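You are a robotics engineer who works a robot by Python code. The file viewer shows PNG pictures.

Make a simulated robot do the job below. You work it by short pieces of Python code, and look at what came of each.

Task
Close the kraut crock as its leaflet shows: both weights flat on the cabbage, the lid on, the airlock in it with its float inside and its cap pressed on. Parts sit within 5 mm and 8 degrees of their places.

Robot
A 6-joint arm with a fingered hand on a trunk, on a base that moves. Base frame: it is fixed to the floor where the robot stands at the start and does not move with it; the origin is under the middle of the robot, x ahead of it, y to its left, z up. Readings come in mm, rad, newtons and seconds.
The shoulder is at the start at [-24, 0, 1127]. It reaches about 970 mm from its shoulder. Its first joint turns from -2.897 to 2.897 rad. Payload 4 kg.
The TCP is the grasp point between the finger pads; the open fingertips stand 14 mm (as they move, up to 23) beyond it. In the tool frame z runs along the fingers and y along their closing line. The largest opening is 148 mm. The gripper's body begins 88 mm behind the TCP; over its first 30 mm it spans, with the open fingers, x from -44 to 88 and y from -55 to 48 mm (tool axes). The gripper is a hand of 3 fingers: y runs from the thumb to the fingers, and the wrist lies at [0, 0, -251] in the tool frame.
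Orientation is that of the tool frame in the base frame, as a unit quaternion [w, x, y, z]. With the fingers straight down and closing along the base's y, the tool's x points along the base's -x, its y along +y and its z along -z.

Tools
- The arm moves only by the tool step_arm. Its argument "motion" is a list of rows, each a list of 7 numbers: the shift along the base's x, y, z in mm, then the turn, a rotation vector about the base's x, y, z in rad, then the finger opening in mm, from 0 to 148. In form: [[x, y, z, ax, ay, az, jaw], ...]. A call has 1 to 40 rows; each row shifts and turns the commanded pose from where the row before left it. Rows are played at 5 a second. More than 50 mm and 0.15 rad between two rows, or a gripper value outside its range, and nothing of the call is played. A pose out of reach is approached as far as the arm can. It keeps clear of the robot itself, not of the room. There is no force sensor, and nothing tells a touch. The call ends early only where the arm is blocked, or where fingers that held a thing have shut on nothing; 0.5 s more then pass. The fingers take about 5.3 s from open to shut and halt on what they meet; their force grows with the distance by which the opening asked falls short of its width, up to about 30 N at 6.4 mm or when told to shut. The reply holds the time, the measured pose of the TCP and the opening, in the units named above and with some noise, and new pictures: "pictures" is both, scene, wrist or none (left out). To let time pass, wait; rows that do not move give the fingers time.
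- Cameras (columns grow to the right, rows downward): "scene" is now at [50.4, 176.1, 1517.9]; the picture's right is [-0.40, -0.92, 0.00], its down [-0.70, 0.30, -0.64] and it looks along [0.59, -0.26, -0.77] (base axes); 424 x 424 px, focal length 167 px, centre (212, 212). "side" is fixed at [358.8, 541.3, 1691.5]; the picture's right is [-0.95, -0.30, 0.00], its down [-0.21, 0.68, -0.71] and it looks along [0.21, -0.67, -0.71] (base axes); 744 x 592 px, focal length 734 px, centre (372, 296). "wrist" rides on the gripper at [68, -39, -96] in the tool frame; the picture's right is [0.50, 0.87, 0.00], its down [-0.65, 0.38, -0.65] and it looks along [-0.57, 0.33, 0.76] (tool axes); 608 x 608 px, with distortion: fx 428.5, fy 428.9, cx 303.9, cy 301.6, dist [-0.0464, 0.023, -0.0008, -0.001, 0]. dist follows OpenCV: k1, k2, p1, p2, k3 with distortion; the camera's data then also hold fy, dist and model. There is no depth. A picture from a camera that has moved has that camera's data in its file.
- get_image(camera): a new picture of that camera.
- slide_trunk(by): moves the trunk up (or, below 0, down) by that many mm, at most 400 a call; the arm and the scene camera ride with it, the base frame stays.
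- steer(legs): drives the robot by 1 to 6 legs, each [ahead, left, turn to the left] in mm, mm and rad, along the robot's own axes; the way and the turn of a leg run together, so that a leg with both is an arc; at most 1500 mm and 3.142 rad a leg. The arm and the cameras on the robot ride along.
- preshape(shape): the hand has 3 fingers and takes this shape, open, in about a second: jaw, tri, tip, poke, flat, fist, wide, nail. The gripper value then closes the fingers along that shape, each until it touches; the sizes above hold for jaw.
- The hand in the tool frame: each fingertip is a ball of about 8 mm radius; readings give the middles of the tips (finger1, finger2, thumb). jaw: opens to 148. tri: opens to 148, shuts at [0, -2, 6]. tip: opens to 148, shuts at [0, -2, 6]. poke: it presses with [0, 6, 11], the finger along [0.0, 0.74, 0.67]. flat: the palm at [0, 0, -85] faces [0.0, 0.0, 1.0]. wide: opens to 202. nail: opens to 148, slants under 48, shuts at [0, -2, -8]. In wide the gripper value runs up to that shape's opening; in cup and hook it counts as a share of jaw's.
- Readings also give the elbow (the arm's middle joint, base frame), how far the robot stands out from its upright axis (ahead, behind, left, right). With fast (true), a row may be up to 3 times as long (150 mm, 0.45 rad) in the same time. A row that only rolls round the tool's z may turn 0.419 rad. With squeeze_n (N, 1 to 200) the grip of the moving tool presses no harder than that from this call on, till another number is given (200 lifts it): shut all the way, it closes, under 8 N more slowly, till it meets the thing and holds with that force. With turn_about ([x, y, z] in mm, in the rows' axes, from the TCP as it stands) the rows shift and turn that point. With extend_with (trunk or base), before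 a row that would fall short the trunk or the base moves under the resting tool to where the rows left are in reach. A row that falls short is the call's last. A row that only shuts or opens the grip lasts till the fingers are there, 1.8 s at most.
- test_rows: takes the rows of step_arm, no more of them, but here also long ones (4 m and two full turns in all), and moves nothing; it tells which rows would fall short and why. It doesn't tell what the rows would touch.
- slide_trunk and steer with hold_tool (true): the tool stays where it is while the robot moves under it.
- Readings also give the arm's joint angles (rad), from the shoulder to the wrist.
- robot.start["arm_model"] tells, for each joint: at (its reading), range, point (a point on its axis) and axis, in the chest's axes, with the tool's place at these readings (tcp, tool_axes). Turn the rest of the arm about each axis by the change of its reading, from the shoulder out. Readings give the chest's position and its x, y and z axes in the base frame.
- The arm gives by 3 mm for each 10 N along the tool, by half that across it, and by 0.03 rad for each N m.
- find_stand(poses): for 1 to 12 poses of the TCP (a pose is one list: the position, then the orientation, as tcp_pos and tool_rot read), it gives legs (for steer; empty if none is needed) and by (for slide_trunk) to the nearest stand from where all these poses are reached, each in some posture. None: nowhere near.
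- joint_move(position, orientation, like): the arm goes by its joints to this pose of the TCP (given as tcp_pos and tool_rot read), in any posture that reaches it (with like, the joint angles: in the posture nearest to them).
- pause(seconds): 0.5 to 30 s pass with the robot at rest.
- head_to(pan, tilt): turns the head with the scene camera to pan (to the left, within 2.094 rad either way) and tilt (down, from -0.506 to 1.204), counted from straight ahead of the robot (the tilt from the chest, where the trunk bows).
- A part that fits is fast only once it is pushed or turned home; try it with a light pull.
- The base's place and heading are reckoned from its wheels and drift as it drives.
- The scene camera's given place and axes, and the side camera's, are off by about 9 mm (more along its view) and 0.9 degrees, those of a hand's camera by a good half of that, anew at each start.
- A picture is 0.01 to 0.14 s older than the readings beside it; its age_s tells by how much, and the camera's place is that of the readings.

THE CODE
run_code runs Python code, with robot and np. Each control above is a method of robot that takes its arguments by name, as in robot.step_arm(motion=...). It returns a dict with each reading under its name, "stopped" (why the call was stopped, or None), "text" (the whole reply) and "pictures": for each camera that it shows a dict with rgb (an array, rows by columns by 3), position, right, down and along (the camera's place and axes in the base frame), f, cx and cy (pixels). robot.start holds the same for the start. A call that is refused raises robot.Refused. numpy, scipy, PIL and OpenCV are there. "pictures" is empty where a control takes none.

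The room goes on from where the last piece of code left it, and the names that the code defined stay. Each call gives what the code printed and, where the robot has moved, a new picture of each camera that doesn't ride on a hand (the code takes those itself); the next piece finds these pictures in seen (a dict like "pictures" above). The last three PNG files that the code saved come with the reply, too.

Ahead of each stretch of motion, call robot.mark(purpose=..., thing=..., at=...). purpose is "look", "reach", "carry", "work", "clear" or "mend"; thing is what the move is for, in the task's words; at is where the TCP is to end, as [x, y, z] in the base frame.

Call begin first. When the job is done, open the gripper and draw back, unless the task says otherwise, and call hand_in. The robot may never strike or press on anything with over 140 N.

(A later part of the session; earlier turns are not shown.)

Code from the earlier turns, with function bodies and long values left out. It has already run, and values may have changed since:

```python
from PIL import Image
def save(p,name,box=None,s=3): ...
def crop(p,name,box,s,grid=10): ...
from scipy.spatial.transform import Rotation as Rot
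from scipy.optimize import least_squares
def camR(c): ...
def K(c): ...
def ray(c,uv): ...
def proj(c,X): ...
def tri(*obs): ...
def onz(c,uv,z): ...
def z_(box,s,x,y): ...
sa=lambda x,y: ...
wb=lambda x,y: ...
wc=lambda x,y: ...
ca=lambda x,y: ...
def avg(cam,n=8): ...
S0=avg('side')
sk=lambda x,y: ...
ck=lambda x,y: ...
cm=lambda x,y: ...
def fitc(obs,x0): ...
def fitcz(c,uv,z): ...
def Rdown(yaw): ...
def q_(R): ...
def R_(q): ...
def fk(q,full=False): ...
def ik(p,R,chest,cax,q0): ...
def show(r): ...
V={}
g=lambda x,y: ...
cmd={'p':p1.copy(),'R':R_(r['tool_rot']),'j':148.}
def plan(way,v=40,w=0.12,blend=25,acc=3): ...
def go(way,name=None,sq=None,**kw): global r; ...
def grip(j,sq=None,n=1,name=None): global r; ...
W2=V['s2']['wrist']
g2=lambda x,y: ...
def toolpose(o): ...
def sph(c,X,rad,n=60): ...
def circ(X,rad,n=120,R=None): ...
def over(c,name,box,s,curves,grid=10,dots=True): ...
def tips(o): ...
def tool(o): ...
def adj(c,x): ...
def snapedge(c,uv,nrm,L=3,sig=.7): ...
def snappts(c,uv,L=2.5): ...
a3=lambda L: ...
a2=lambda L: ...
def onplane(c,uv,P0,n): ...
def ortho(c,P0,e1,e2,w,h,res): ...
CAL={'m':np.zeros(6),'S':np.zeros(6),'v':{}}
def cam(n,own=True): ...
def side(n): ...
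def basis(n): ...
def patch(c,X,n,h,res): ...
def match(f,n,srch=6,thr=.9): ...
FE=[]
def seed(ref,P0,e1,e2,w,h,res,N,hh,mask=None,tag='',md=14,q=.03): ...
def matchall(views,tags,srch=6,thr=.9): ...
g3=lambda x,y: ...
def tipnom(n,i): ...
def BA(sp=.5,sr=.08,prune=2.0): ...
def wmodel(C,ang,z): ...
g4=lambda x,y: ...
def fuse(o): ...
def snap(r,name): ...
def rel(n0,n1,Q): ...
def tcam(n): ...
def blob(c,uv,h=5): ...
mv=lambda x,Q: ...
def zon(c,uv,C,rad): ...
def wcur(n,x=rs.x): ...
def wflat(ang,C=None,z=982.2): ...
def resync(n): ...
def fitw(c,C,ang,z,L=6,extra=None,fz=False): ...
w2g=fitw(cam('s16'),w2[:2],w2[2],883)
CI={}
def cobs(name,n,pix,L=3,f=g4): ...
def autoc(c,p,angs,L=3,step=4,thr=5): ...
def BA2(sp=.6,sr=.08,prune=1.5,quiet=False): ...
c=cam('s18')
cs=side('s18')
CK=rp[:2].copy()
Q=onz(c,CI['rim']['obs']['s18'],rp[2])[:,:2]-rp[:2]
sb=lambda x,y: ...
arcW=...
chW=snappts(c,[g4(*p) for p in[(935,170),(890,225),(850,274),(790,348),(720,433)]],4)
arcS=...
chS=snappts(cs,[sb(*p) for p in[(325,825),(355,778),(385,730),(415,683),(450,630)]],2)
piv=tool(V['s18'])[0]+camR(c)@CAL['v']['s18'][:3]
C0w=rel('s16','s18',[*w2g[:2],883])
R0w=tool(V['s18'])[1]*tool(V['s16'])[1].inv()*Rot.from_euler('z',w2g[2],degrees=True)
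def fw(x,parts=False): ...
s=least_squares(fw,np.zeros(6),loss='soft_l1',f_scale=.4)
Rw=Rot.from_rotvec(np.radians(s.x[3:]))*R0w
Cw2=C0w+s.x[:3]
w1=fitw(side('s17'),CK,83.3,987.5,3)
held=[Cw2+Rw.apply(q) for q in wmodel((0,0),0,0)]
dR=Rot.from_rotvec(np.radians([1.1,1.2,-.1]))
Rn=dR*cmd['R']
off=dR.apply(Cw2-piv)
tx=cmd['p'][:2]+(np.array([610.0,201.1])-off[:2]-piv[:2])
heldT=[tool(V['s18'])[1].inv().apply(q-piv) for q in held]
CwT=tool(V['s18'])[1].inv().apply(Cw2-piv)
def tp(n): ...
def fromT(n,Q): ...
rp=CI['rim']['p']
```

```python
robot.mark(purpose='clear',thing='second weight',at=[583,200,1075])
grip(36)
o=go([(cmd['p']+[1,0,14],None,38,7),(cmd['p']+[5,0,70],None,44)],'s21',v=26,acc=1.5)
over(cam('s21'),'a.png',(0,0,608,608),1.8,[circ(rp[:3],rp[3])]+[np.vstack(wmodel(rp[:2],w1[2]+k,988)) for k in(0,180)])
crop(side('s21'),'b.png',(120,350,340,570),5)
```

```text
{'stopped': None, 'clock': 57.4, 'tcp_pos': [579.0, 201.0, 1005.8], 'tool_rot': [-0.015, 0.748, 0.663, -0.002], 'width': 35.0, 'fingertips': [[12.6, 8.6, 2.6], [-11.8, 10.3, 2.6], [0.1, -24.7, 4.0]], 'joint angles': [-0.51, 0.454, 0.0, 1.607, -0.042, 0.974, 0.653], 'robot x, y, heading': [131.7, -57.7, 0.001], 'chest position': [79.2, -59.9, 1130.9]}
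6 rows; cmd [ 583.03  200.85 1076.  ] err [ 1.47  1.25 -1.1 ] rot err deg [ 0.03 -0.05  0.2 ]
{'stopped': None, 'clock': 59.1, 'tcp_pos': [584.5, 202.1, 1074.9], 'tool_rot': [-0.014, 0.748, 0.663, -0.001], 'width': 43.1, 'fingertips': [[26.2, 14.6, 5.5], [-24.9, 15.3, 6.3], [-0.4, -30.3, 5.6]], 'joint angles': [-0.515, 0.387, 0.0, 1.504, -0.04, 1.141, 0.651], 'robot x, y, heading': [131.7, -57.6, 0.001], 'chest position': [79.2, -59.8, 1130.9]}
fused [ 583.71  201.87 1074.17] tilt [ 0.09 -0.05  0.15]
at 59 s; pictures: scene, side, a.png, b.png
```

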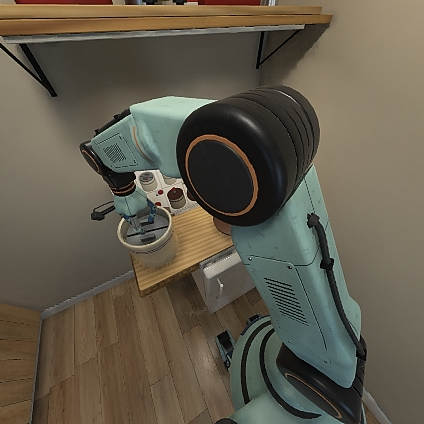

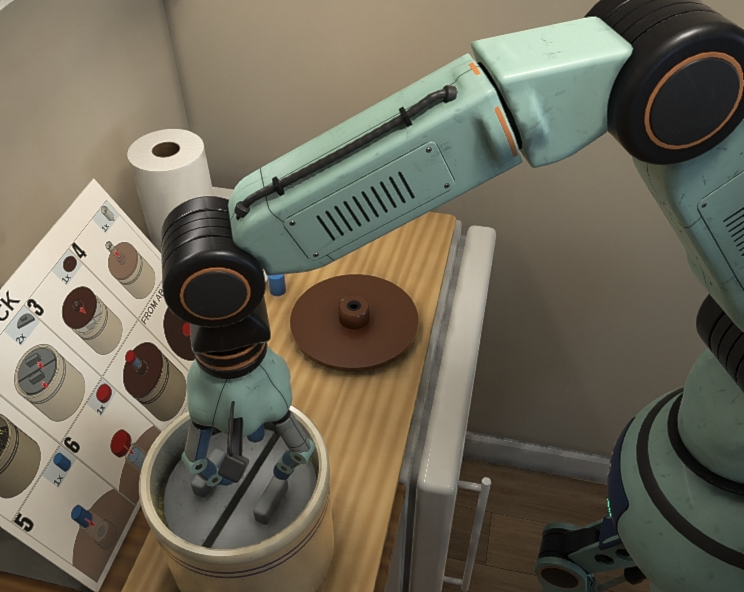

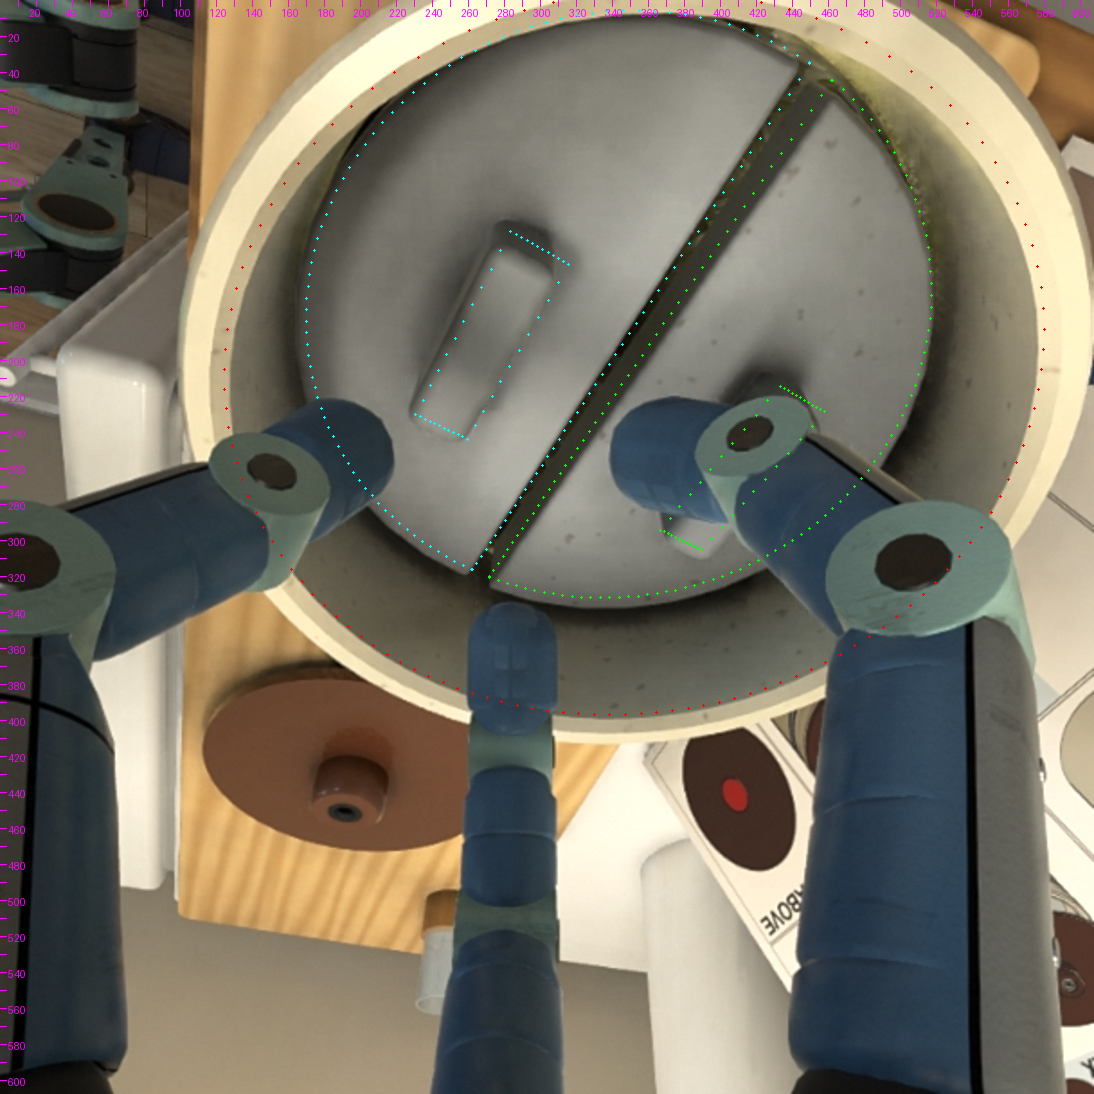

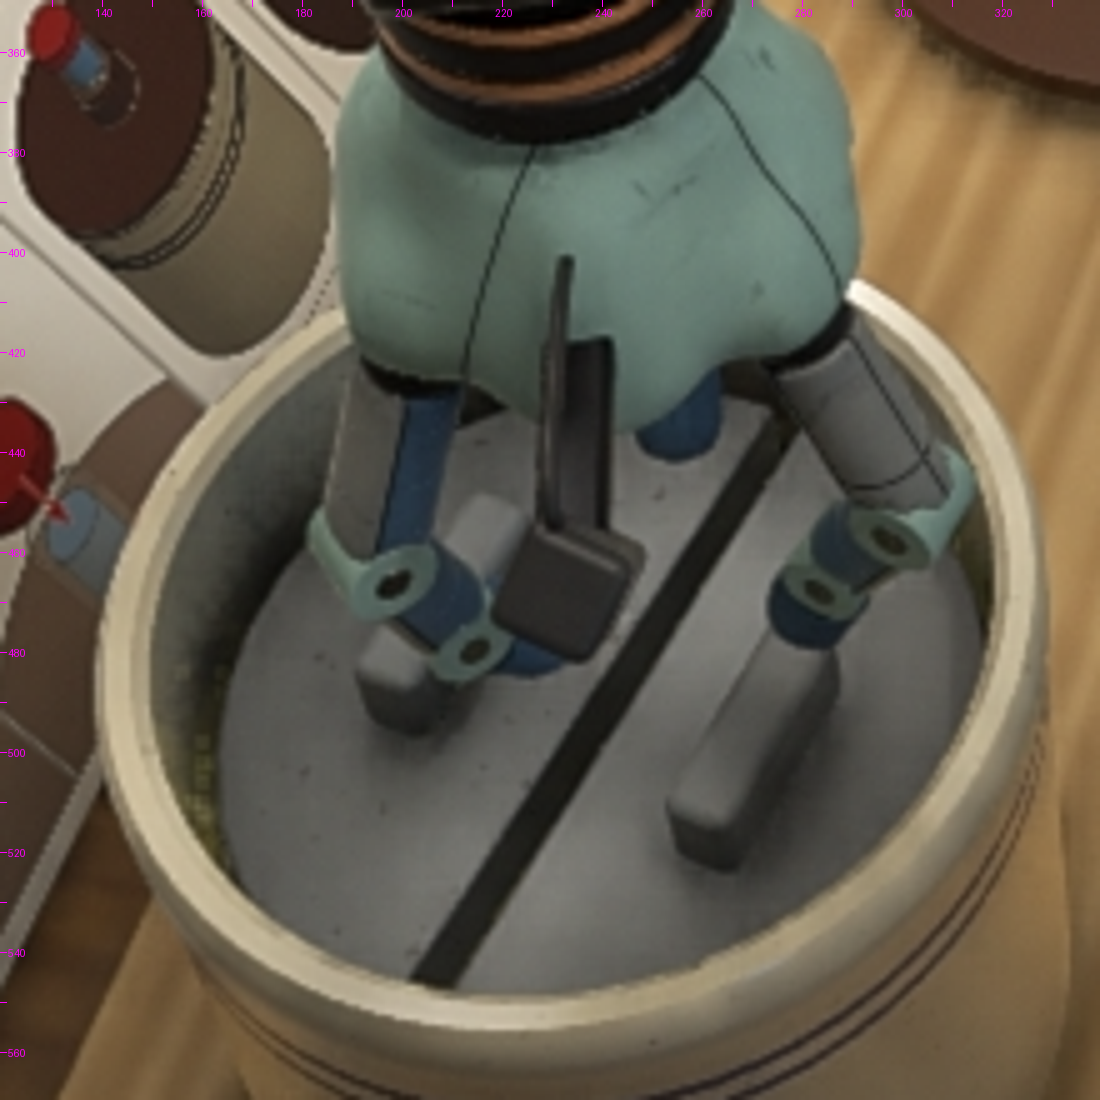

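```python
matchall(['s21'],['leaf'],7,.86)
CI['rim']['obs']['s18']=CI['rim']['obs']['s18'][8:]
cobs('rim','s21',[[(229,420),(238,310),(285,205),(370,105),(470,43),(570,16),(660,13),(760,30),(860,75)],[(985,205),(1025,290),(1038,380),(1020,465),(1000,500)],[(815,668),(730,702),(640,716),(570,714)],[(455,688),(380,650),(310,590)]])
BA2(quiet=True);rp=CI['rim']['p']
c=cam('s21');a=fitw(c,rp[:2],83.6,988,4,extra=side('s21'),fz=True);b=fitw(c,rp[:2],263.6,988,4,extra=side('s21'),fz=True)
L=[f for f in FE if f['tag']=='lid'][0]['X'];print(L)
def tile(L,name,cols=3):
    ims=[]
    for c,X,h,curves in L:
        u=np.round(proj(c,X)).astype(int);hh=int(h*c['f']/np.linalg.norm(X-c['position']))+2;box=(int(u[0]-hh),int(u[1]-hh),int(u[0]+hh),int(u[1]+hh))
        over(c,name,box,(1200//cols+.5)/(2*hh),curves);ims.append(np.array(Image.open(name))[:1200//cols,:1200//cols])
    while len(ims)%cols:ims.append(ims[0]*0)
    Image.fromarray(np.vstack([np.hstack(ims[i:i+cols]) for i in range(0,len(ims),cols)])).save(name)
tile([(cam(n),L,35,[circ(L,10,30),circ(L,21,40),circ(L-[0,0,25],22.5,40)]) for n in('S','s1','s2','s17','s18','s21')],'a.png')
for z in(876,879,882):print(z,fitcz(cam('s2'),snappts(W2,[g(*p) for p in[(128,200),(160,100),(230,48),(310,35),(400,62),(480,130),(525,230),(510,335),(440,405),(350,425),(270,406)]]),z),fitcz(cam('S'),snappts(S0,[sa(*p) for p in[(202,700),(250,585),(370,500),(520,470),(670,497),(790,580),(840,690)]],2),z))
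```

```text
s21 7; 
mount [ 7.41 -4.76 -5.09  0.08 -0.01  0.06] +- [0.17 0.21 0.4  0.06 0.05 0.06] 
side [ 3.87  3.63  0.5  -0.02 -0.04  0.16] +- [1.48 1.21 1.24 0.07 0.09 0.08] rt 8.407744749341235 tip rms 0.48704599592797454
rim [ 610.96  200.21 1031.66   85.53] {'S': 0.5, 's9': 1.3, 's8': 0.7, 's13': 1.8, 's18': 1.1, 's21': 2.2}
weight [611.81 199.58  83.67 989.63] med res 0.17913840213918908 211
weight [608.99 200.12 264.01 989.5 ] med res 0.34081942435542123 225
[ 611.26 -171.84  906.87]
876 (array([ 612.37, -171.74,   98.44]), np.float64(0.26654675832749875)) (array([ 611.87, -175.08,   96.96]), np.float64(0.10165666173434779))
879 (array([ 610.92, -171.77,   97.55]), np.float64(0.2641228563324321)) (array([ 610.92, -172.43,   96.6 ]), np.float64(0.10128135296052318))
882 (array([ 609.46, -171.8 ,   96.65]), np.float64(0.2616989543373499)) (array([ 609.97, -169.78,   96.25]), np.float64(0.10090604418668224))
at 59 s; pictures: a.png
```

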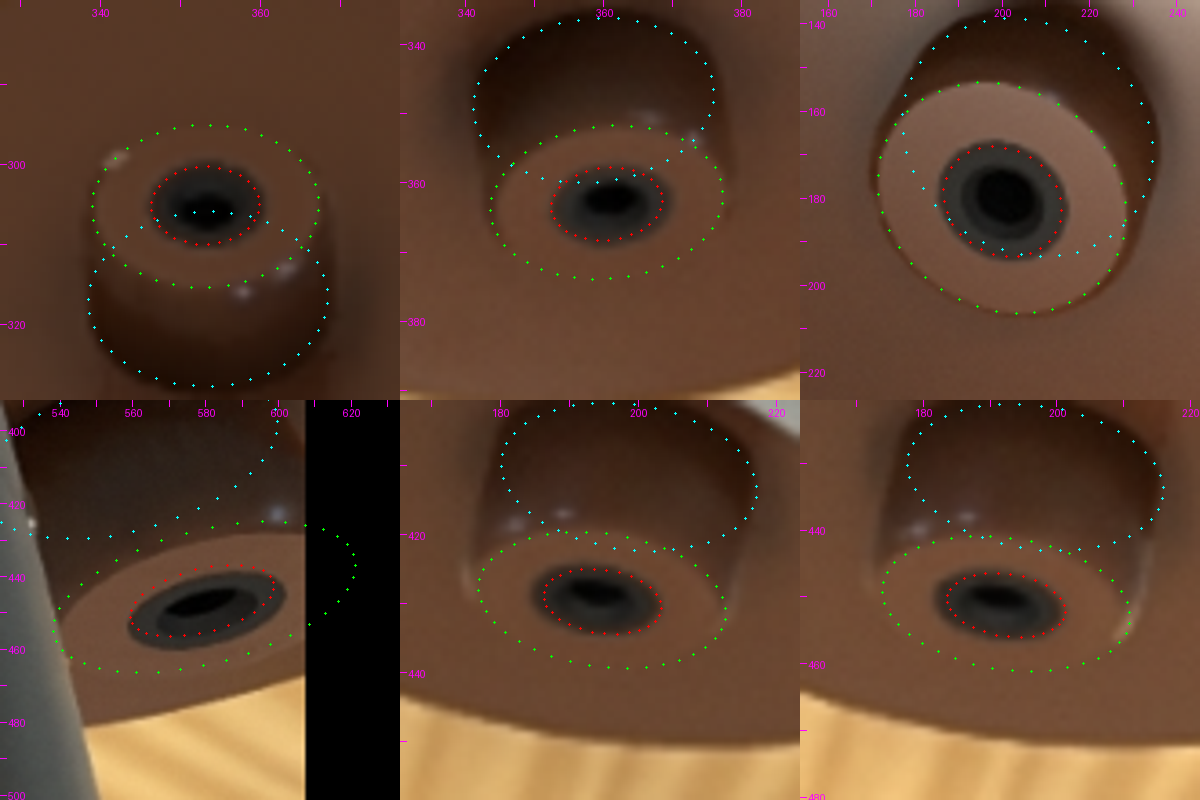

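```python
FULL=[(0,352)]
CI['grom']={'p':np.r_[L,11.],'obs':{n:autoc(cam(n),np.r_[L,11.],FULL,L_,8) for n,L_ in(('S',1.2),('s1',1.5),('s2',2),('s18',1.5),('s21',1.5))}}
CI['grom']['obs']['s17']=autoc(cam('s17'),np.r_[L+[0,0,1.3],11.],FULL,2,8)
lp=np.array([611,-172,879.5,97.2])
CI['lid']={'p':lp,'obs':{'s1':autoc(cam('s1'),lp,[(-80,80)],2.5,8),'s2':autoc(cam('s2'),lp,[(-30,100)],2.5,8),'S':autoc(cam('S'),lp,[(-150,10)],2,8)}}
FE[:]=[f for f in FE if f['tag'] not in('lid','w1')]
Fl=[f for f in FE if f['tag']=='float'][0]['X']
CI['float']={'p':np.r_[Fl,13.],'obs':{n:autoc(cam(n),np.r_[Fl,13.],FULL,L_,10) for n,L_ in(('S',1.5),('s1',2),('s16',4),('s17',4))}}
BA2()
A=tri((cam('S'),sa(329,99)),(cam('s17'),g4(280,912)),(cam('s14'),g4(265,802)));print(A);A=A[0];Fl=CI['float']['p']
tile([(cam(n),A-[0,0,35],55,[circ(A,18,30),circ(A-[0,0,50],18,30),circ([*A[:2],865],21,30),circ(A-[0,0,10],5,16)]) for n in('S','s1','s14','s16','s17')]+[(cam(n),Fl[:3]-[0,0,15],35,[circ(Fl[:3],Fl[3],30),circ([*Fl[:2],865],Fl[3],30)]) for n in('S','s1','s16','s17')],'a.png')
```

```text
mount [ 7.45 -4.99 -5.08 -0.02 -0.02 -0.02] +- [0.16 0.19 0.4  0.05 0.05 0.05] 
side [ 3.35  4.13  0.05  0.04 -0.02  0.08] +- [1.29 1.14 1.12 0.06 0.08 0.06] rt 8.40846425750261 tip rms 0.4980578853605924
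s1 54 0.2 base shift [ 0.88  0.74 -0.25] [ 0.03  0.05 -0.03]
s2 57 0.13 base shift [ 0.08 -0.02 -0.32] [ 0.    0.06 -0.01]
s3 20 0.12 base shift [-0.32 -0.23 -0.16] [0.01 0.02 0.02]
s4 4 0.46 base shift [-0.78 -0.21  0.21] [-0.02  0.    0.  ]
s7 7 0.23 base shift [-0.03 -0.16 -0.26] [-0.    0.02 -0.  ]
s8 6 0.11 base shift [ 0.3  -1.04 -0.21] [-0.08 -0.03 -0.05]
s9 23 0.18 base shift [-0.   -0.85  0.02] [ 0.05 -0.06  0.02]
s12 11 0.16 base shift [ 0.53 -0.78  0.17] [-0.03 -0.02  0.  ]
s13 25 0.27 base shift [ 0.21 -0.92 -0.16] [-0.01  0.   -0.07]
s14 5 0.2 base shift [ 0.11 -0.1   0.29] [ 0.01 -0.03  0.02]
s16 2 0.35 base shift [-0.24  0.15  0.01] [ 0.04 -0.02  0.03]
s17 2 0.38 base shift [-0.3  -0.02  0.37] [ 0.07 -0.11 -0.03]
s18 10 0.24 base shift [-0.26  1.44 -0.11] [ 0.05 -0.02  0.05]
s19 3 0.1 base shift [ 0.18  0.58 -0.13] [0.03 0.   0.07]
s21 6 0.31 base shift [-0.34  1.41  0.55] [0.08 0.07 0.08]
rim [ 610.98  200.15 1031.75   85.52] {'S': 0.5, 's9': 1.2, 's8': 0.7, 's13': 1.8, 's18': 1.1, 's21': 2.2}
grom [ 610.89 -171.59  908.1    10.89] {'S': 0.1, 's1': 0.1, 's2': 0.1, 's18': 0.1, 's21': 0.1, 's17': 0.2}
lid [ 610.83 -171.44  880.95   96.69] {'s1': 0.1, 's2': 0.2, 'S': 0.2}
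float [ 752.62 -207.28  901.48   13.32] {'S': 0.3, 's1': 0.6, 's16': 0.7, 's17': 1.4}
(array([ 735.2 , -347.46,  945.77]), array([0.81, 0.61, 0.29]))
at 59 s; pictures: a.png
```

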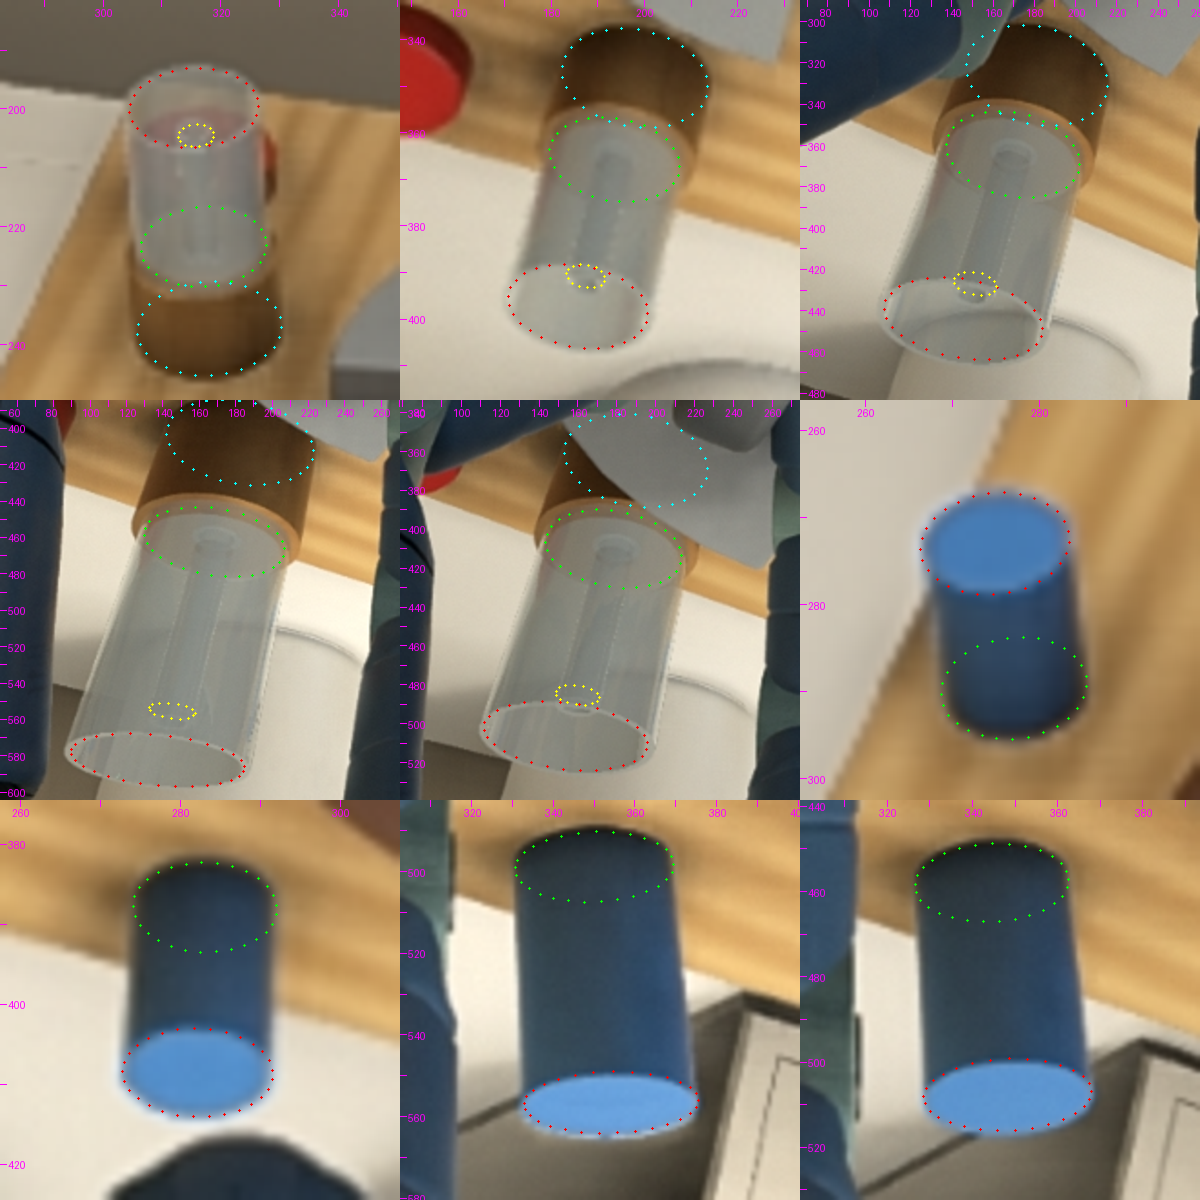

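```python
robot.mark(purpose='reach',thing='lid',at=[611,-171.5,900])
o=go([((595,40,1076),Rdown(-65),60),((610.5,-160,985),Rdown(-25),70),((610.8,-171.5,945),Rdown(-22),70,25)],'s22',v=42,w=.13)
G=CI['grom']['p'];Lp=CI['lid']['p']
over(cam('s22'),'a.png',(0,0,608,608),1.8,[circ(G[:3],G[3],40),circ(Lp[:3],Lp[3]),circ([*G[:2],882],23,60)])
over(side('s22'),'b.png',(120,350,340,570),5,[circ(CI['rim']['p'][:3],CI['rim']['p'][3])]+[np.vstack(wmodel(CI['rim']['p'][:2],83.8+k,989.5)) for k in(0,180)])
```

```text
15 rows; cmd [ 610.8 -171.5  945. ] err [ 2.1 -0.2 -2.8] rot err deg [-0.11  0.02 -0.26]
{'stopped': None, 'clock': 62.5, 'tcp_pos': [612.9, -171.7, 942.2], 'tool_rot': [0.0, 0.193, 0.981, -0.001], 'width': 69.5, 'fingertips': [[37.4, 20.8, 6.5], [-36.3, 20.8, 5.7], [-0.3, -42.8, 6.0]], 'joint angles': [0.227, 0.482, 0.0, 1.752, 0.038, 0.782, -1.433], 'robot x, y, heading': [131.7, -57.7, 0.001], 'chest position': [79.2, -59.8, 1130.9]}
fused [ 612.77 -172.07  943.03] tilt [-0.13  0.05 -0.22]
at 63 s; pictures: scene, side, a.png, b.png
```

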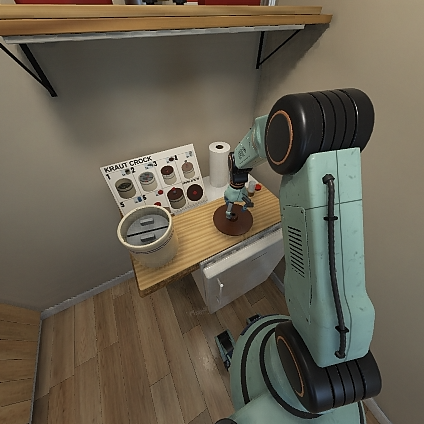

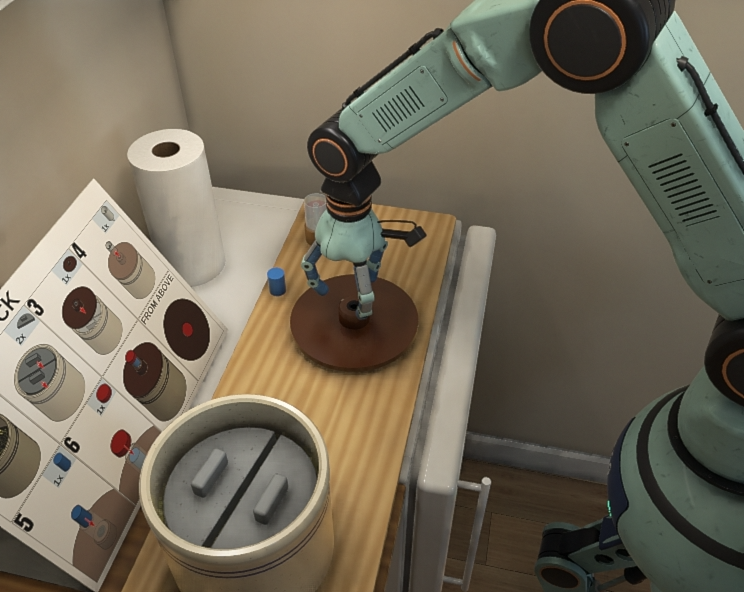

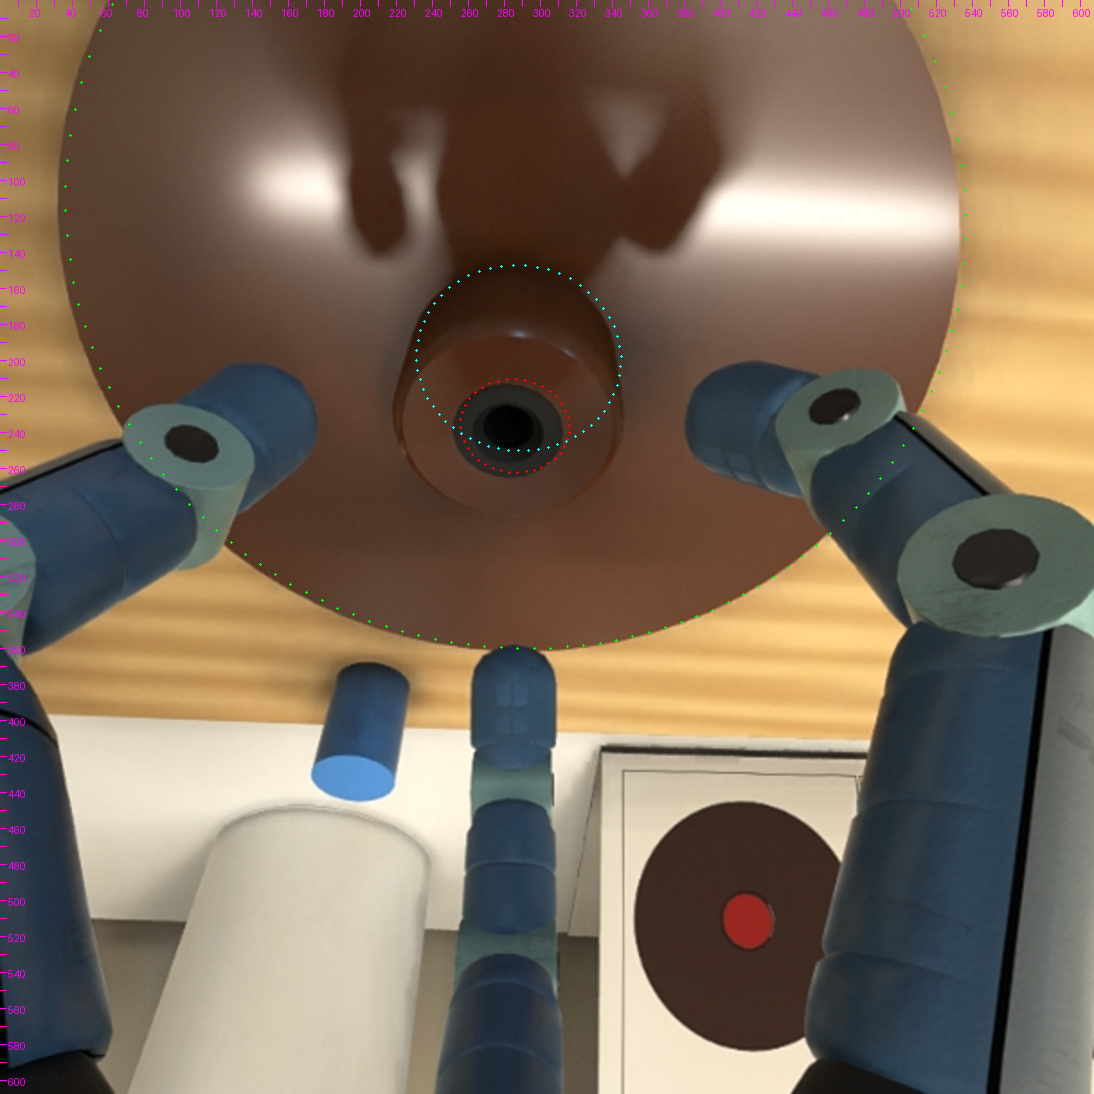

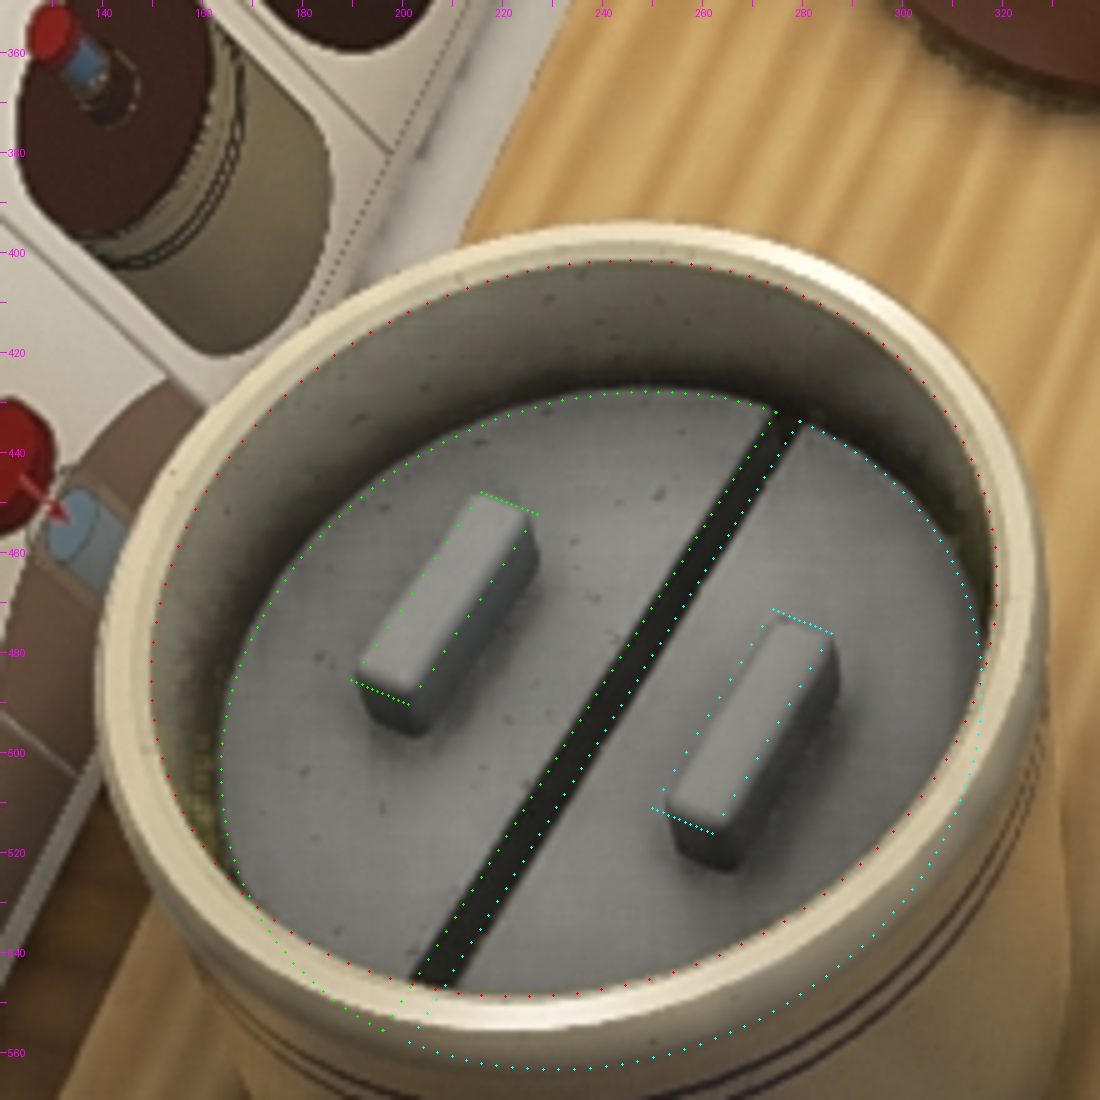

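```python
c=cam('s22');CI['grom']['obs']['s22']=autoc(c,G+[1,-1.4,0,0],FULL,2.5,8);print(fitcz(c,CI['grom']['obs']['s22'],G[2]))
CI['lid']['obs']['s22']=autoc(c,Lp+[1,-1.4,0,0],[(-115,-70),(-35,-5),(22,48),(80,130)],3,6)
o=go([((610.5,-172.3,899.3),None,62)],'s23',v=14,acc=2)
o=grip(30,sq=28,n=2,name='s24')
robot.mark(purpose='carry',thing='lid',at=[611,200,1060])
o=go([(cmd['p']+[0,0,32],None,None)],'s25',v=11,acc=2)
over(cam('s25'),'a.png',(0,0,608,608),1.8,[rel('s24','s25',q) for q in[circ(G[:3]+[1,-1.4,0],G[3],40),circ(Lp[:3]+[1,-1.4,0],Lp[3])]])
crop(side('s25'),'b.png',(260,210,460,390),5)
```

```text
(array([ 612.22, -172.81,   11.04]), np.float64(0.03816539702774142))
6 rows; cmd [ 610.5 -172.3  899.3] err [ 0.6  1.1 -1.6] rot err deg [-0.11  0.02 -0.26]
{'stopped': None, 'clock': 64.2, 'tcp_pos': [611.1, -171.2, 897.7], 'tool_rot': [0.0, 0.193, 0.981, -0.001], 'width': 63.2, 'fingertips': [[34.3, 20.2, 5.8], [-33.5, 19.1, 5.5], [0.0, -38.5, 6.1]], 'joint angles': [0.223, 0.557, 0.0, 1.773, 0.042, 0.684, -1.435], 'robot x, y, heading': [131.7, -57.7, 0.001], 'chest position': [79.2, -59.8, 1130.9]}
fused [ 610.76 -171.42  898.26] tilt [-0.09  0.03 -0.27]
{'stopped': None, 'clock': 65.3, 'tcp_pos': [610.6, -169.6, 896.9], 'tool_rot': [0.0, 0.193, 0.981, -0.002], 'width': 44.3, 'fingertips': [[22.6, 15.3, 5.0], [-24.0, 14.0, 5.3], [-0.2, -28.4, 4.6]], 'joint angles': [0.223, 0.559, 0.0, 1.773, 0.04, 0.682, -1.431], 'robot x, y, heading': [131.7, -57.7, 0.001], 'chest position': [79.2, -60.0, 1130.8]}
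fused [ 610.58 -170.68  897.13] tilt [-0.22  0.1  -0.3 ]
5 rows; cmd [ 610.5 -172.3  931.3] err [-0.3 -0.2 -3. ] rot err deg [ 0.    0.   -0.15]
{'stopped': None, 'clock': 66.7, 'tcp_pos': [610.2, -172.5, 928.3], 'tool_rot': [0.0, 0.192, 0.981, 0.0], 'width': 44.2, 'fingertips': [[24.1, 13.6, 5.2], [-24.0, 14.0, 5.3], [-0.2, -28.4, 4.6]], 'joint angles': [0.227, 0.501, 0.0, 1.763, 0.04, 0.75, -1.435], 'robot x, y, heading': [131.7, -57.7, 0.001], 'chest position': [79.6, -59.9, 1130.9]}
fused [ 610.71 -171.66  928.98] tilt [-0.03  0.05 -0.22]
at 67 s; pictures: scene, side, a.png, b.png
```

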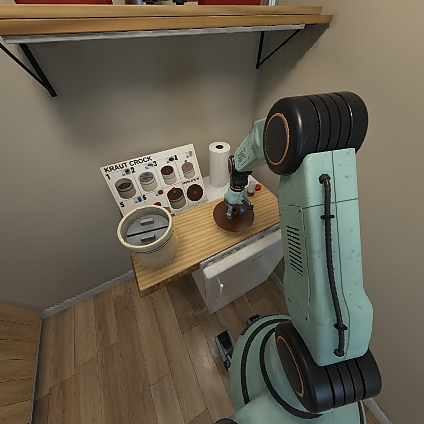

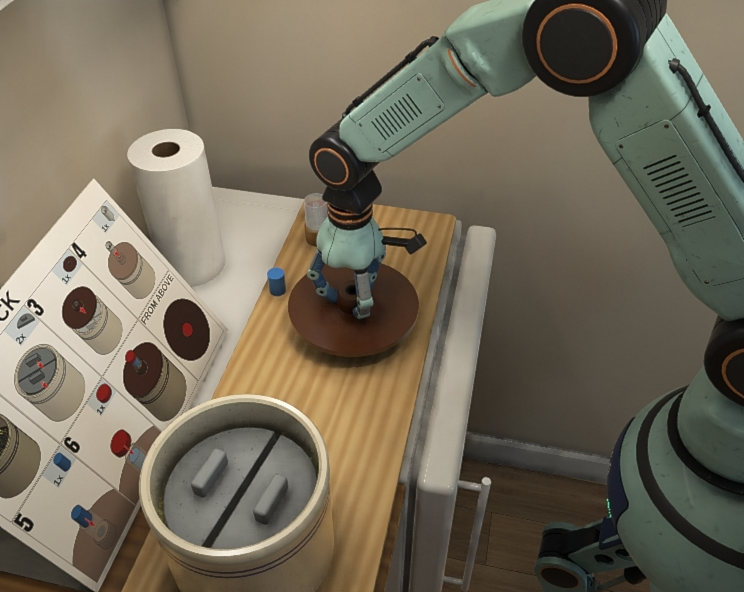

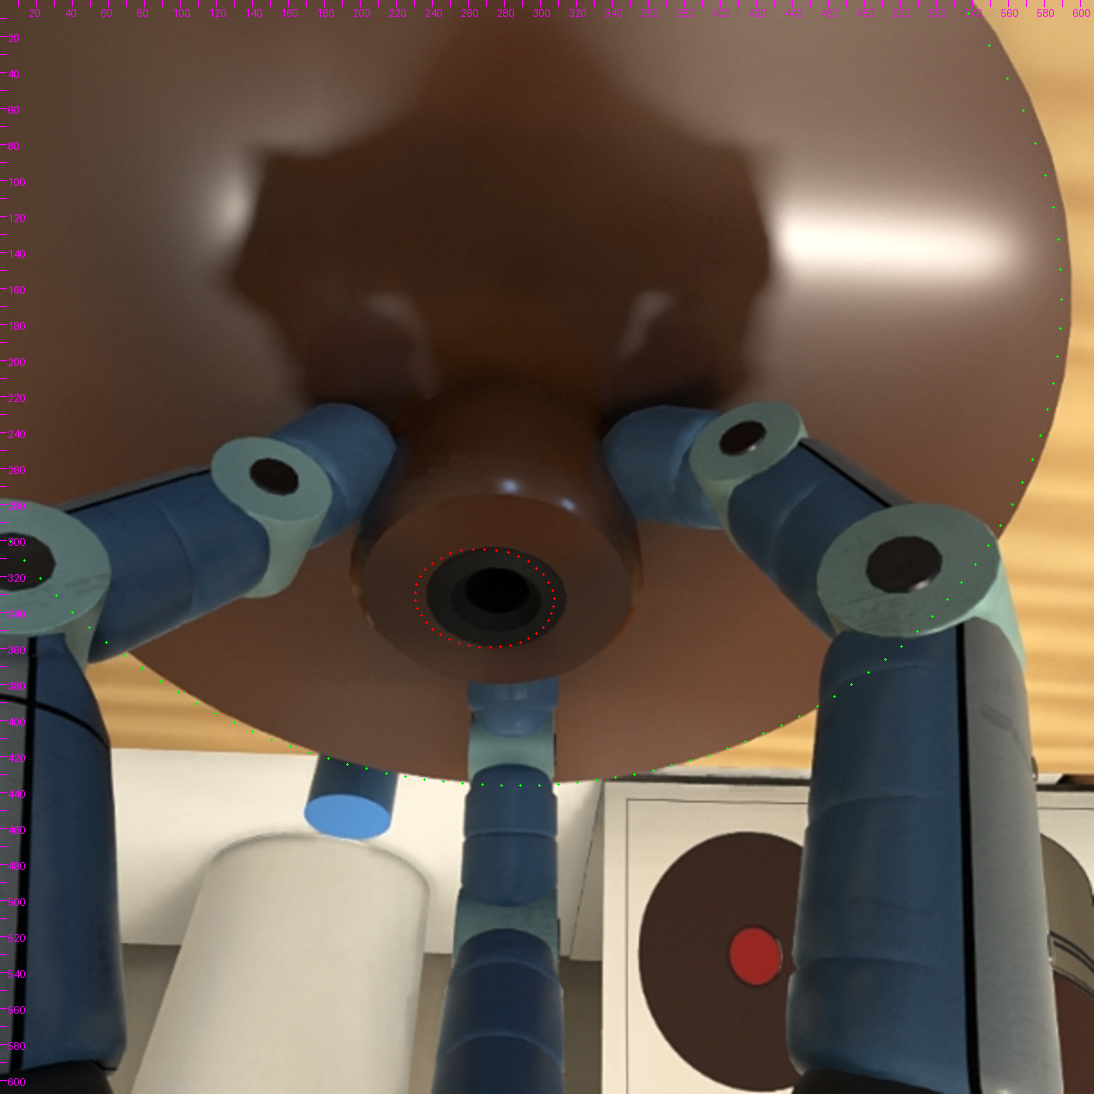

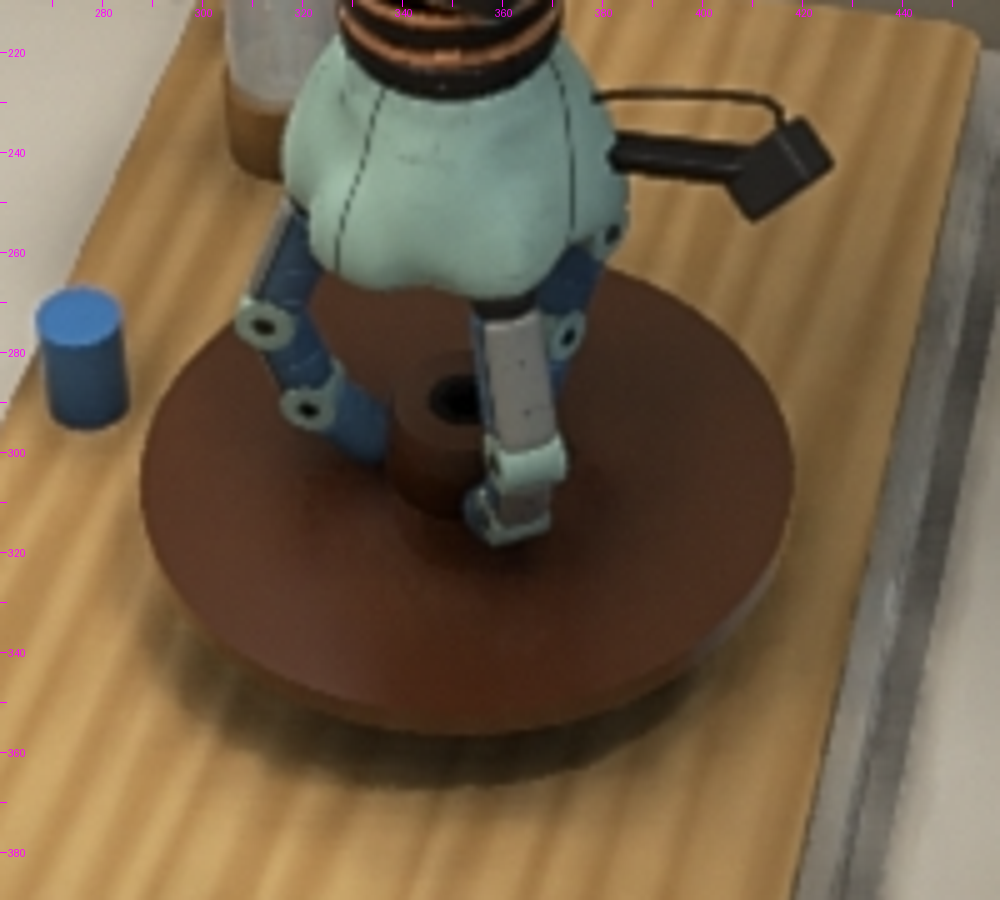

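```python
way=[((610.5,-140,1020),None,None),((611,-40,1098),None,None),((611,199.5,1092),None,None)]
print(plan(way,v=34)[1])
o=go(way,'s26',v=34)
matchall(['s22','s25','s26'],['leaf'],5,.88);BA2(quiet=True);rp=CI['rim']['p'];G=CI['grom']['p'];Lp=CI['lid']['p']
p,R=tp('s26');print(p)
cur=[circ(p+[0,0,10.5],G[3],40),circ(p+[0,0,-16.7],Lp[3]),circ(rp[:3],rp[3])]
over(cam('s26'),'a.png',(0,0,608,608),1.8,cur)
over(side('s26'),'b.png',(110,340,350,580),4.5,cur)
```

```text
[[ 610.5  -170.51  936.22]
 [ 610.5  -165.43  950.17]
 [ 610.5  -156.9   973.05]
 [ 610.53 -142.37 1001.52]
 [ 610.6  -123.15 1027.95]
 [ 610.7   -99.63 1051.26]
 [ 610.83  -72.69 1071.39]
 [ 610.92  -43.77 1085.92]
 [ 610.98  -12.82 1094.29]
 [ 611.     20.16 1096.49]
 [ 611.     54.15 1095.64]
 [ 611.     88.14 1094.79]
 [ 611.    122.13 1093.94]
 [ 611.    154.96 1093.12]
 [ 611.    179.43 1092.5 ]
 [ 611.    194.27 1092.13]
 [ 611.    199.5  1092.  ]]
17 rows; cmd [ 611.   199.5 1092. ] err [-0.1 -0.5 -0.7] rot err deg [ 0.    0.   -0.15]
{'stopped': None, 'clock': 71.0, 'tcp_pos': [610.9, 199.0, 1091.3], 'tool_rot': [0.0, 0.192, 0.981, 0.0], 'width': 44.3, 'fingertips': [[23.6, 13.2, 4.6], [-24.0, 13.0, 4.8], [-0.2, -28.4, 4.6]], 'joint angles': [-0.503, 0.431, 0.0, 1.381, -0.07, 1.216, -0.658], 'robot x, y, heading': [131.7, -57.6, 0.001], 'chest position': [79.6, -59.6, 1130.9]}
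fused [ 611.01  199.21 1090.92] tilt [-0.08  0.04 -0.17]
s22 2; s25 2; s26 24; 
mount [ 7.47 -5.   -5.28 -0.03 -0.03  0.01] +- [0.15 0.19 0.39 0.05 0.05 0.05] 
side [ 2.62  4.1  -0.39  0.06  0.02  0.07] +- [1.2  1.12 1.04 0.06 0.07 0.06] rt 8.396566412148523 tip rms 0.518089844232211
rim [ 611.09  200.09 1031.95   85.53] {'S': 0.5, 's9': 1.2, 's8': 0.7, 's13': 1.8, 's18': 1.1, 's21': 2.2}
grom [ 610.92 -171.82  908.38   10.94] {'S': 0.1, 's1': 0.2, 's2': 0.1, 's18': 0.1, 's21': 0.2, 's17': 0.2, 's22': 0.1}
lid [ 610.74 -171.78  881.33   96.73] {'s1': 0.1, 's2': 0.2, 'S': 0.1, 's22': 0.1}
float [ 752.6  -207.57  901.72   13.32] {'S': 0.3, 's1': 0.6, 's16': 0.7, 's17': 1.4}
[ 610.42  199.26 1090.45]
at 71 s; pictures: scene, side, a.png, b.png
```

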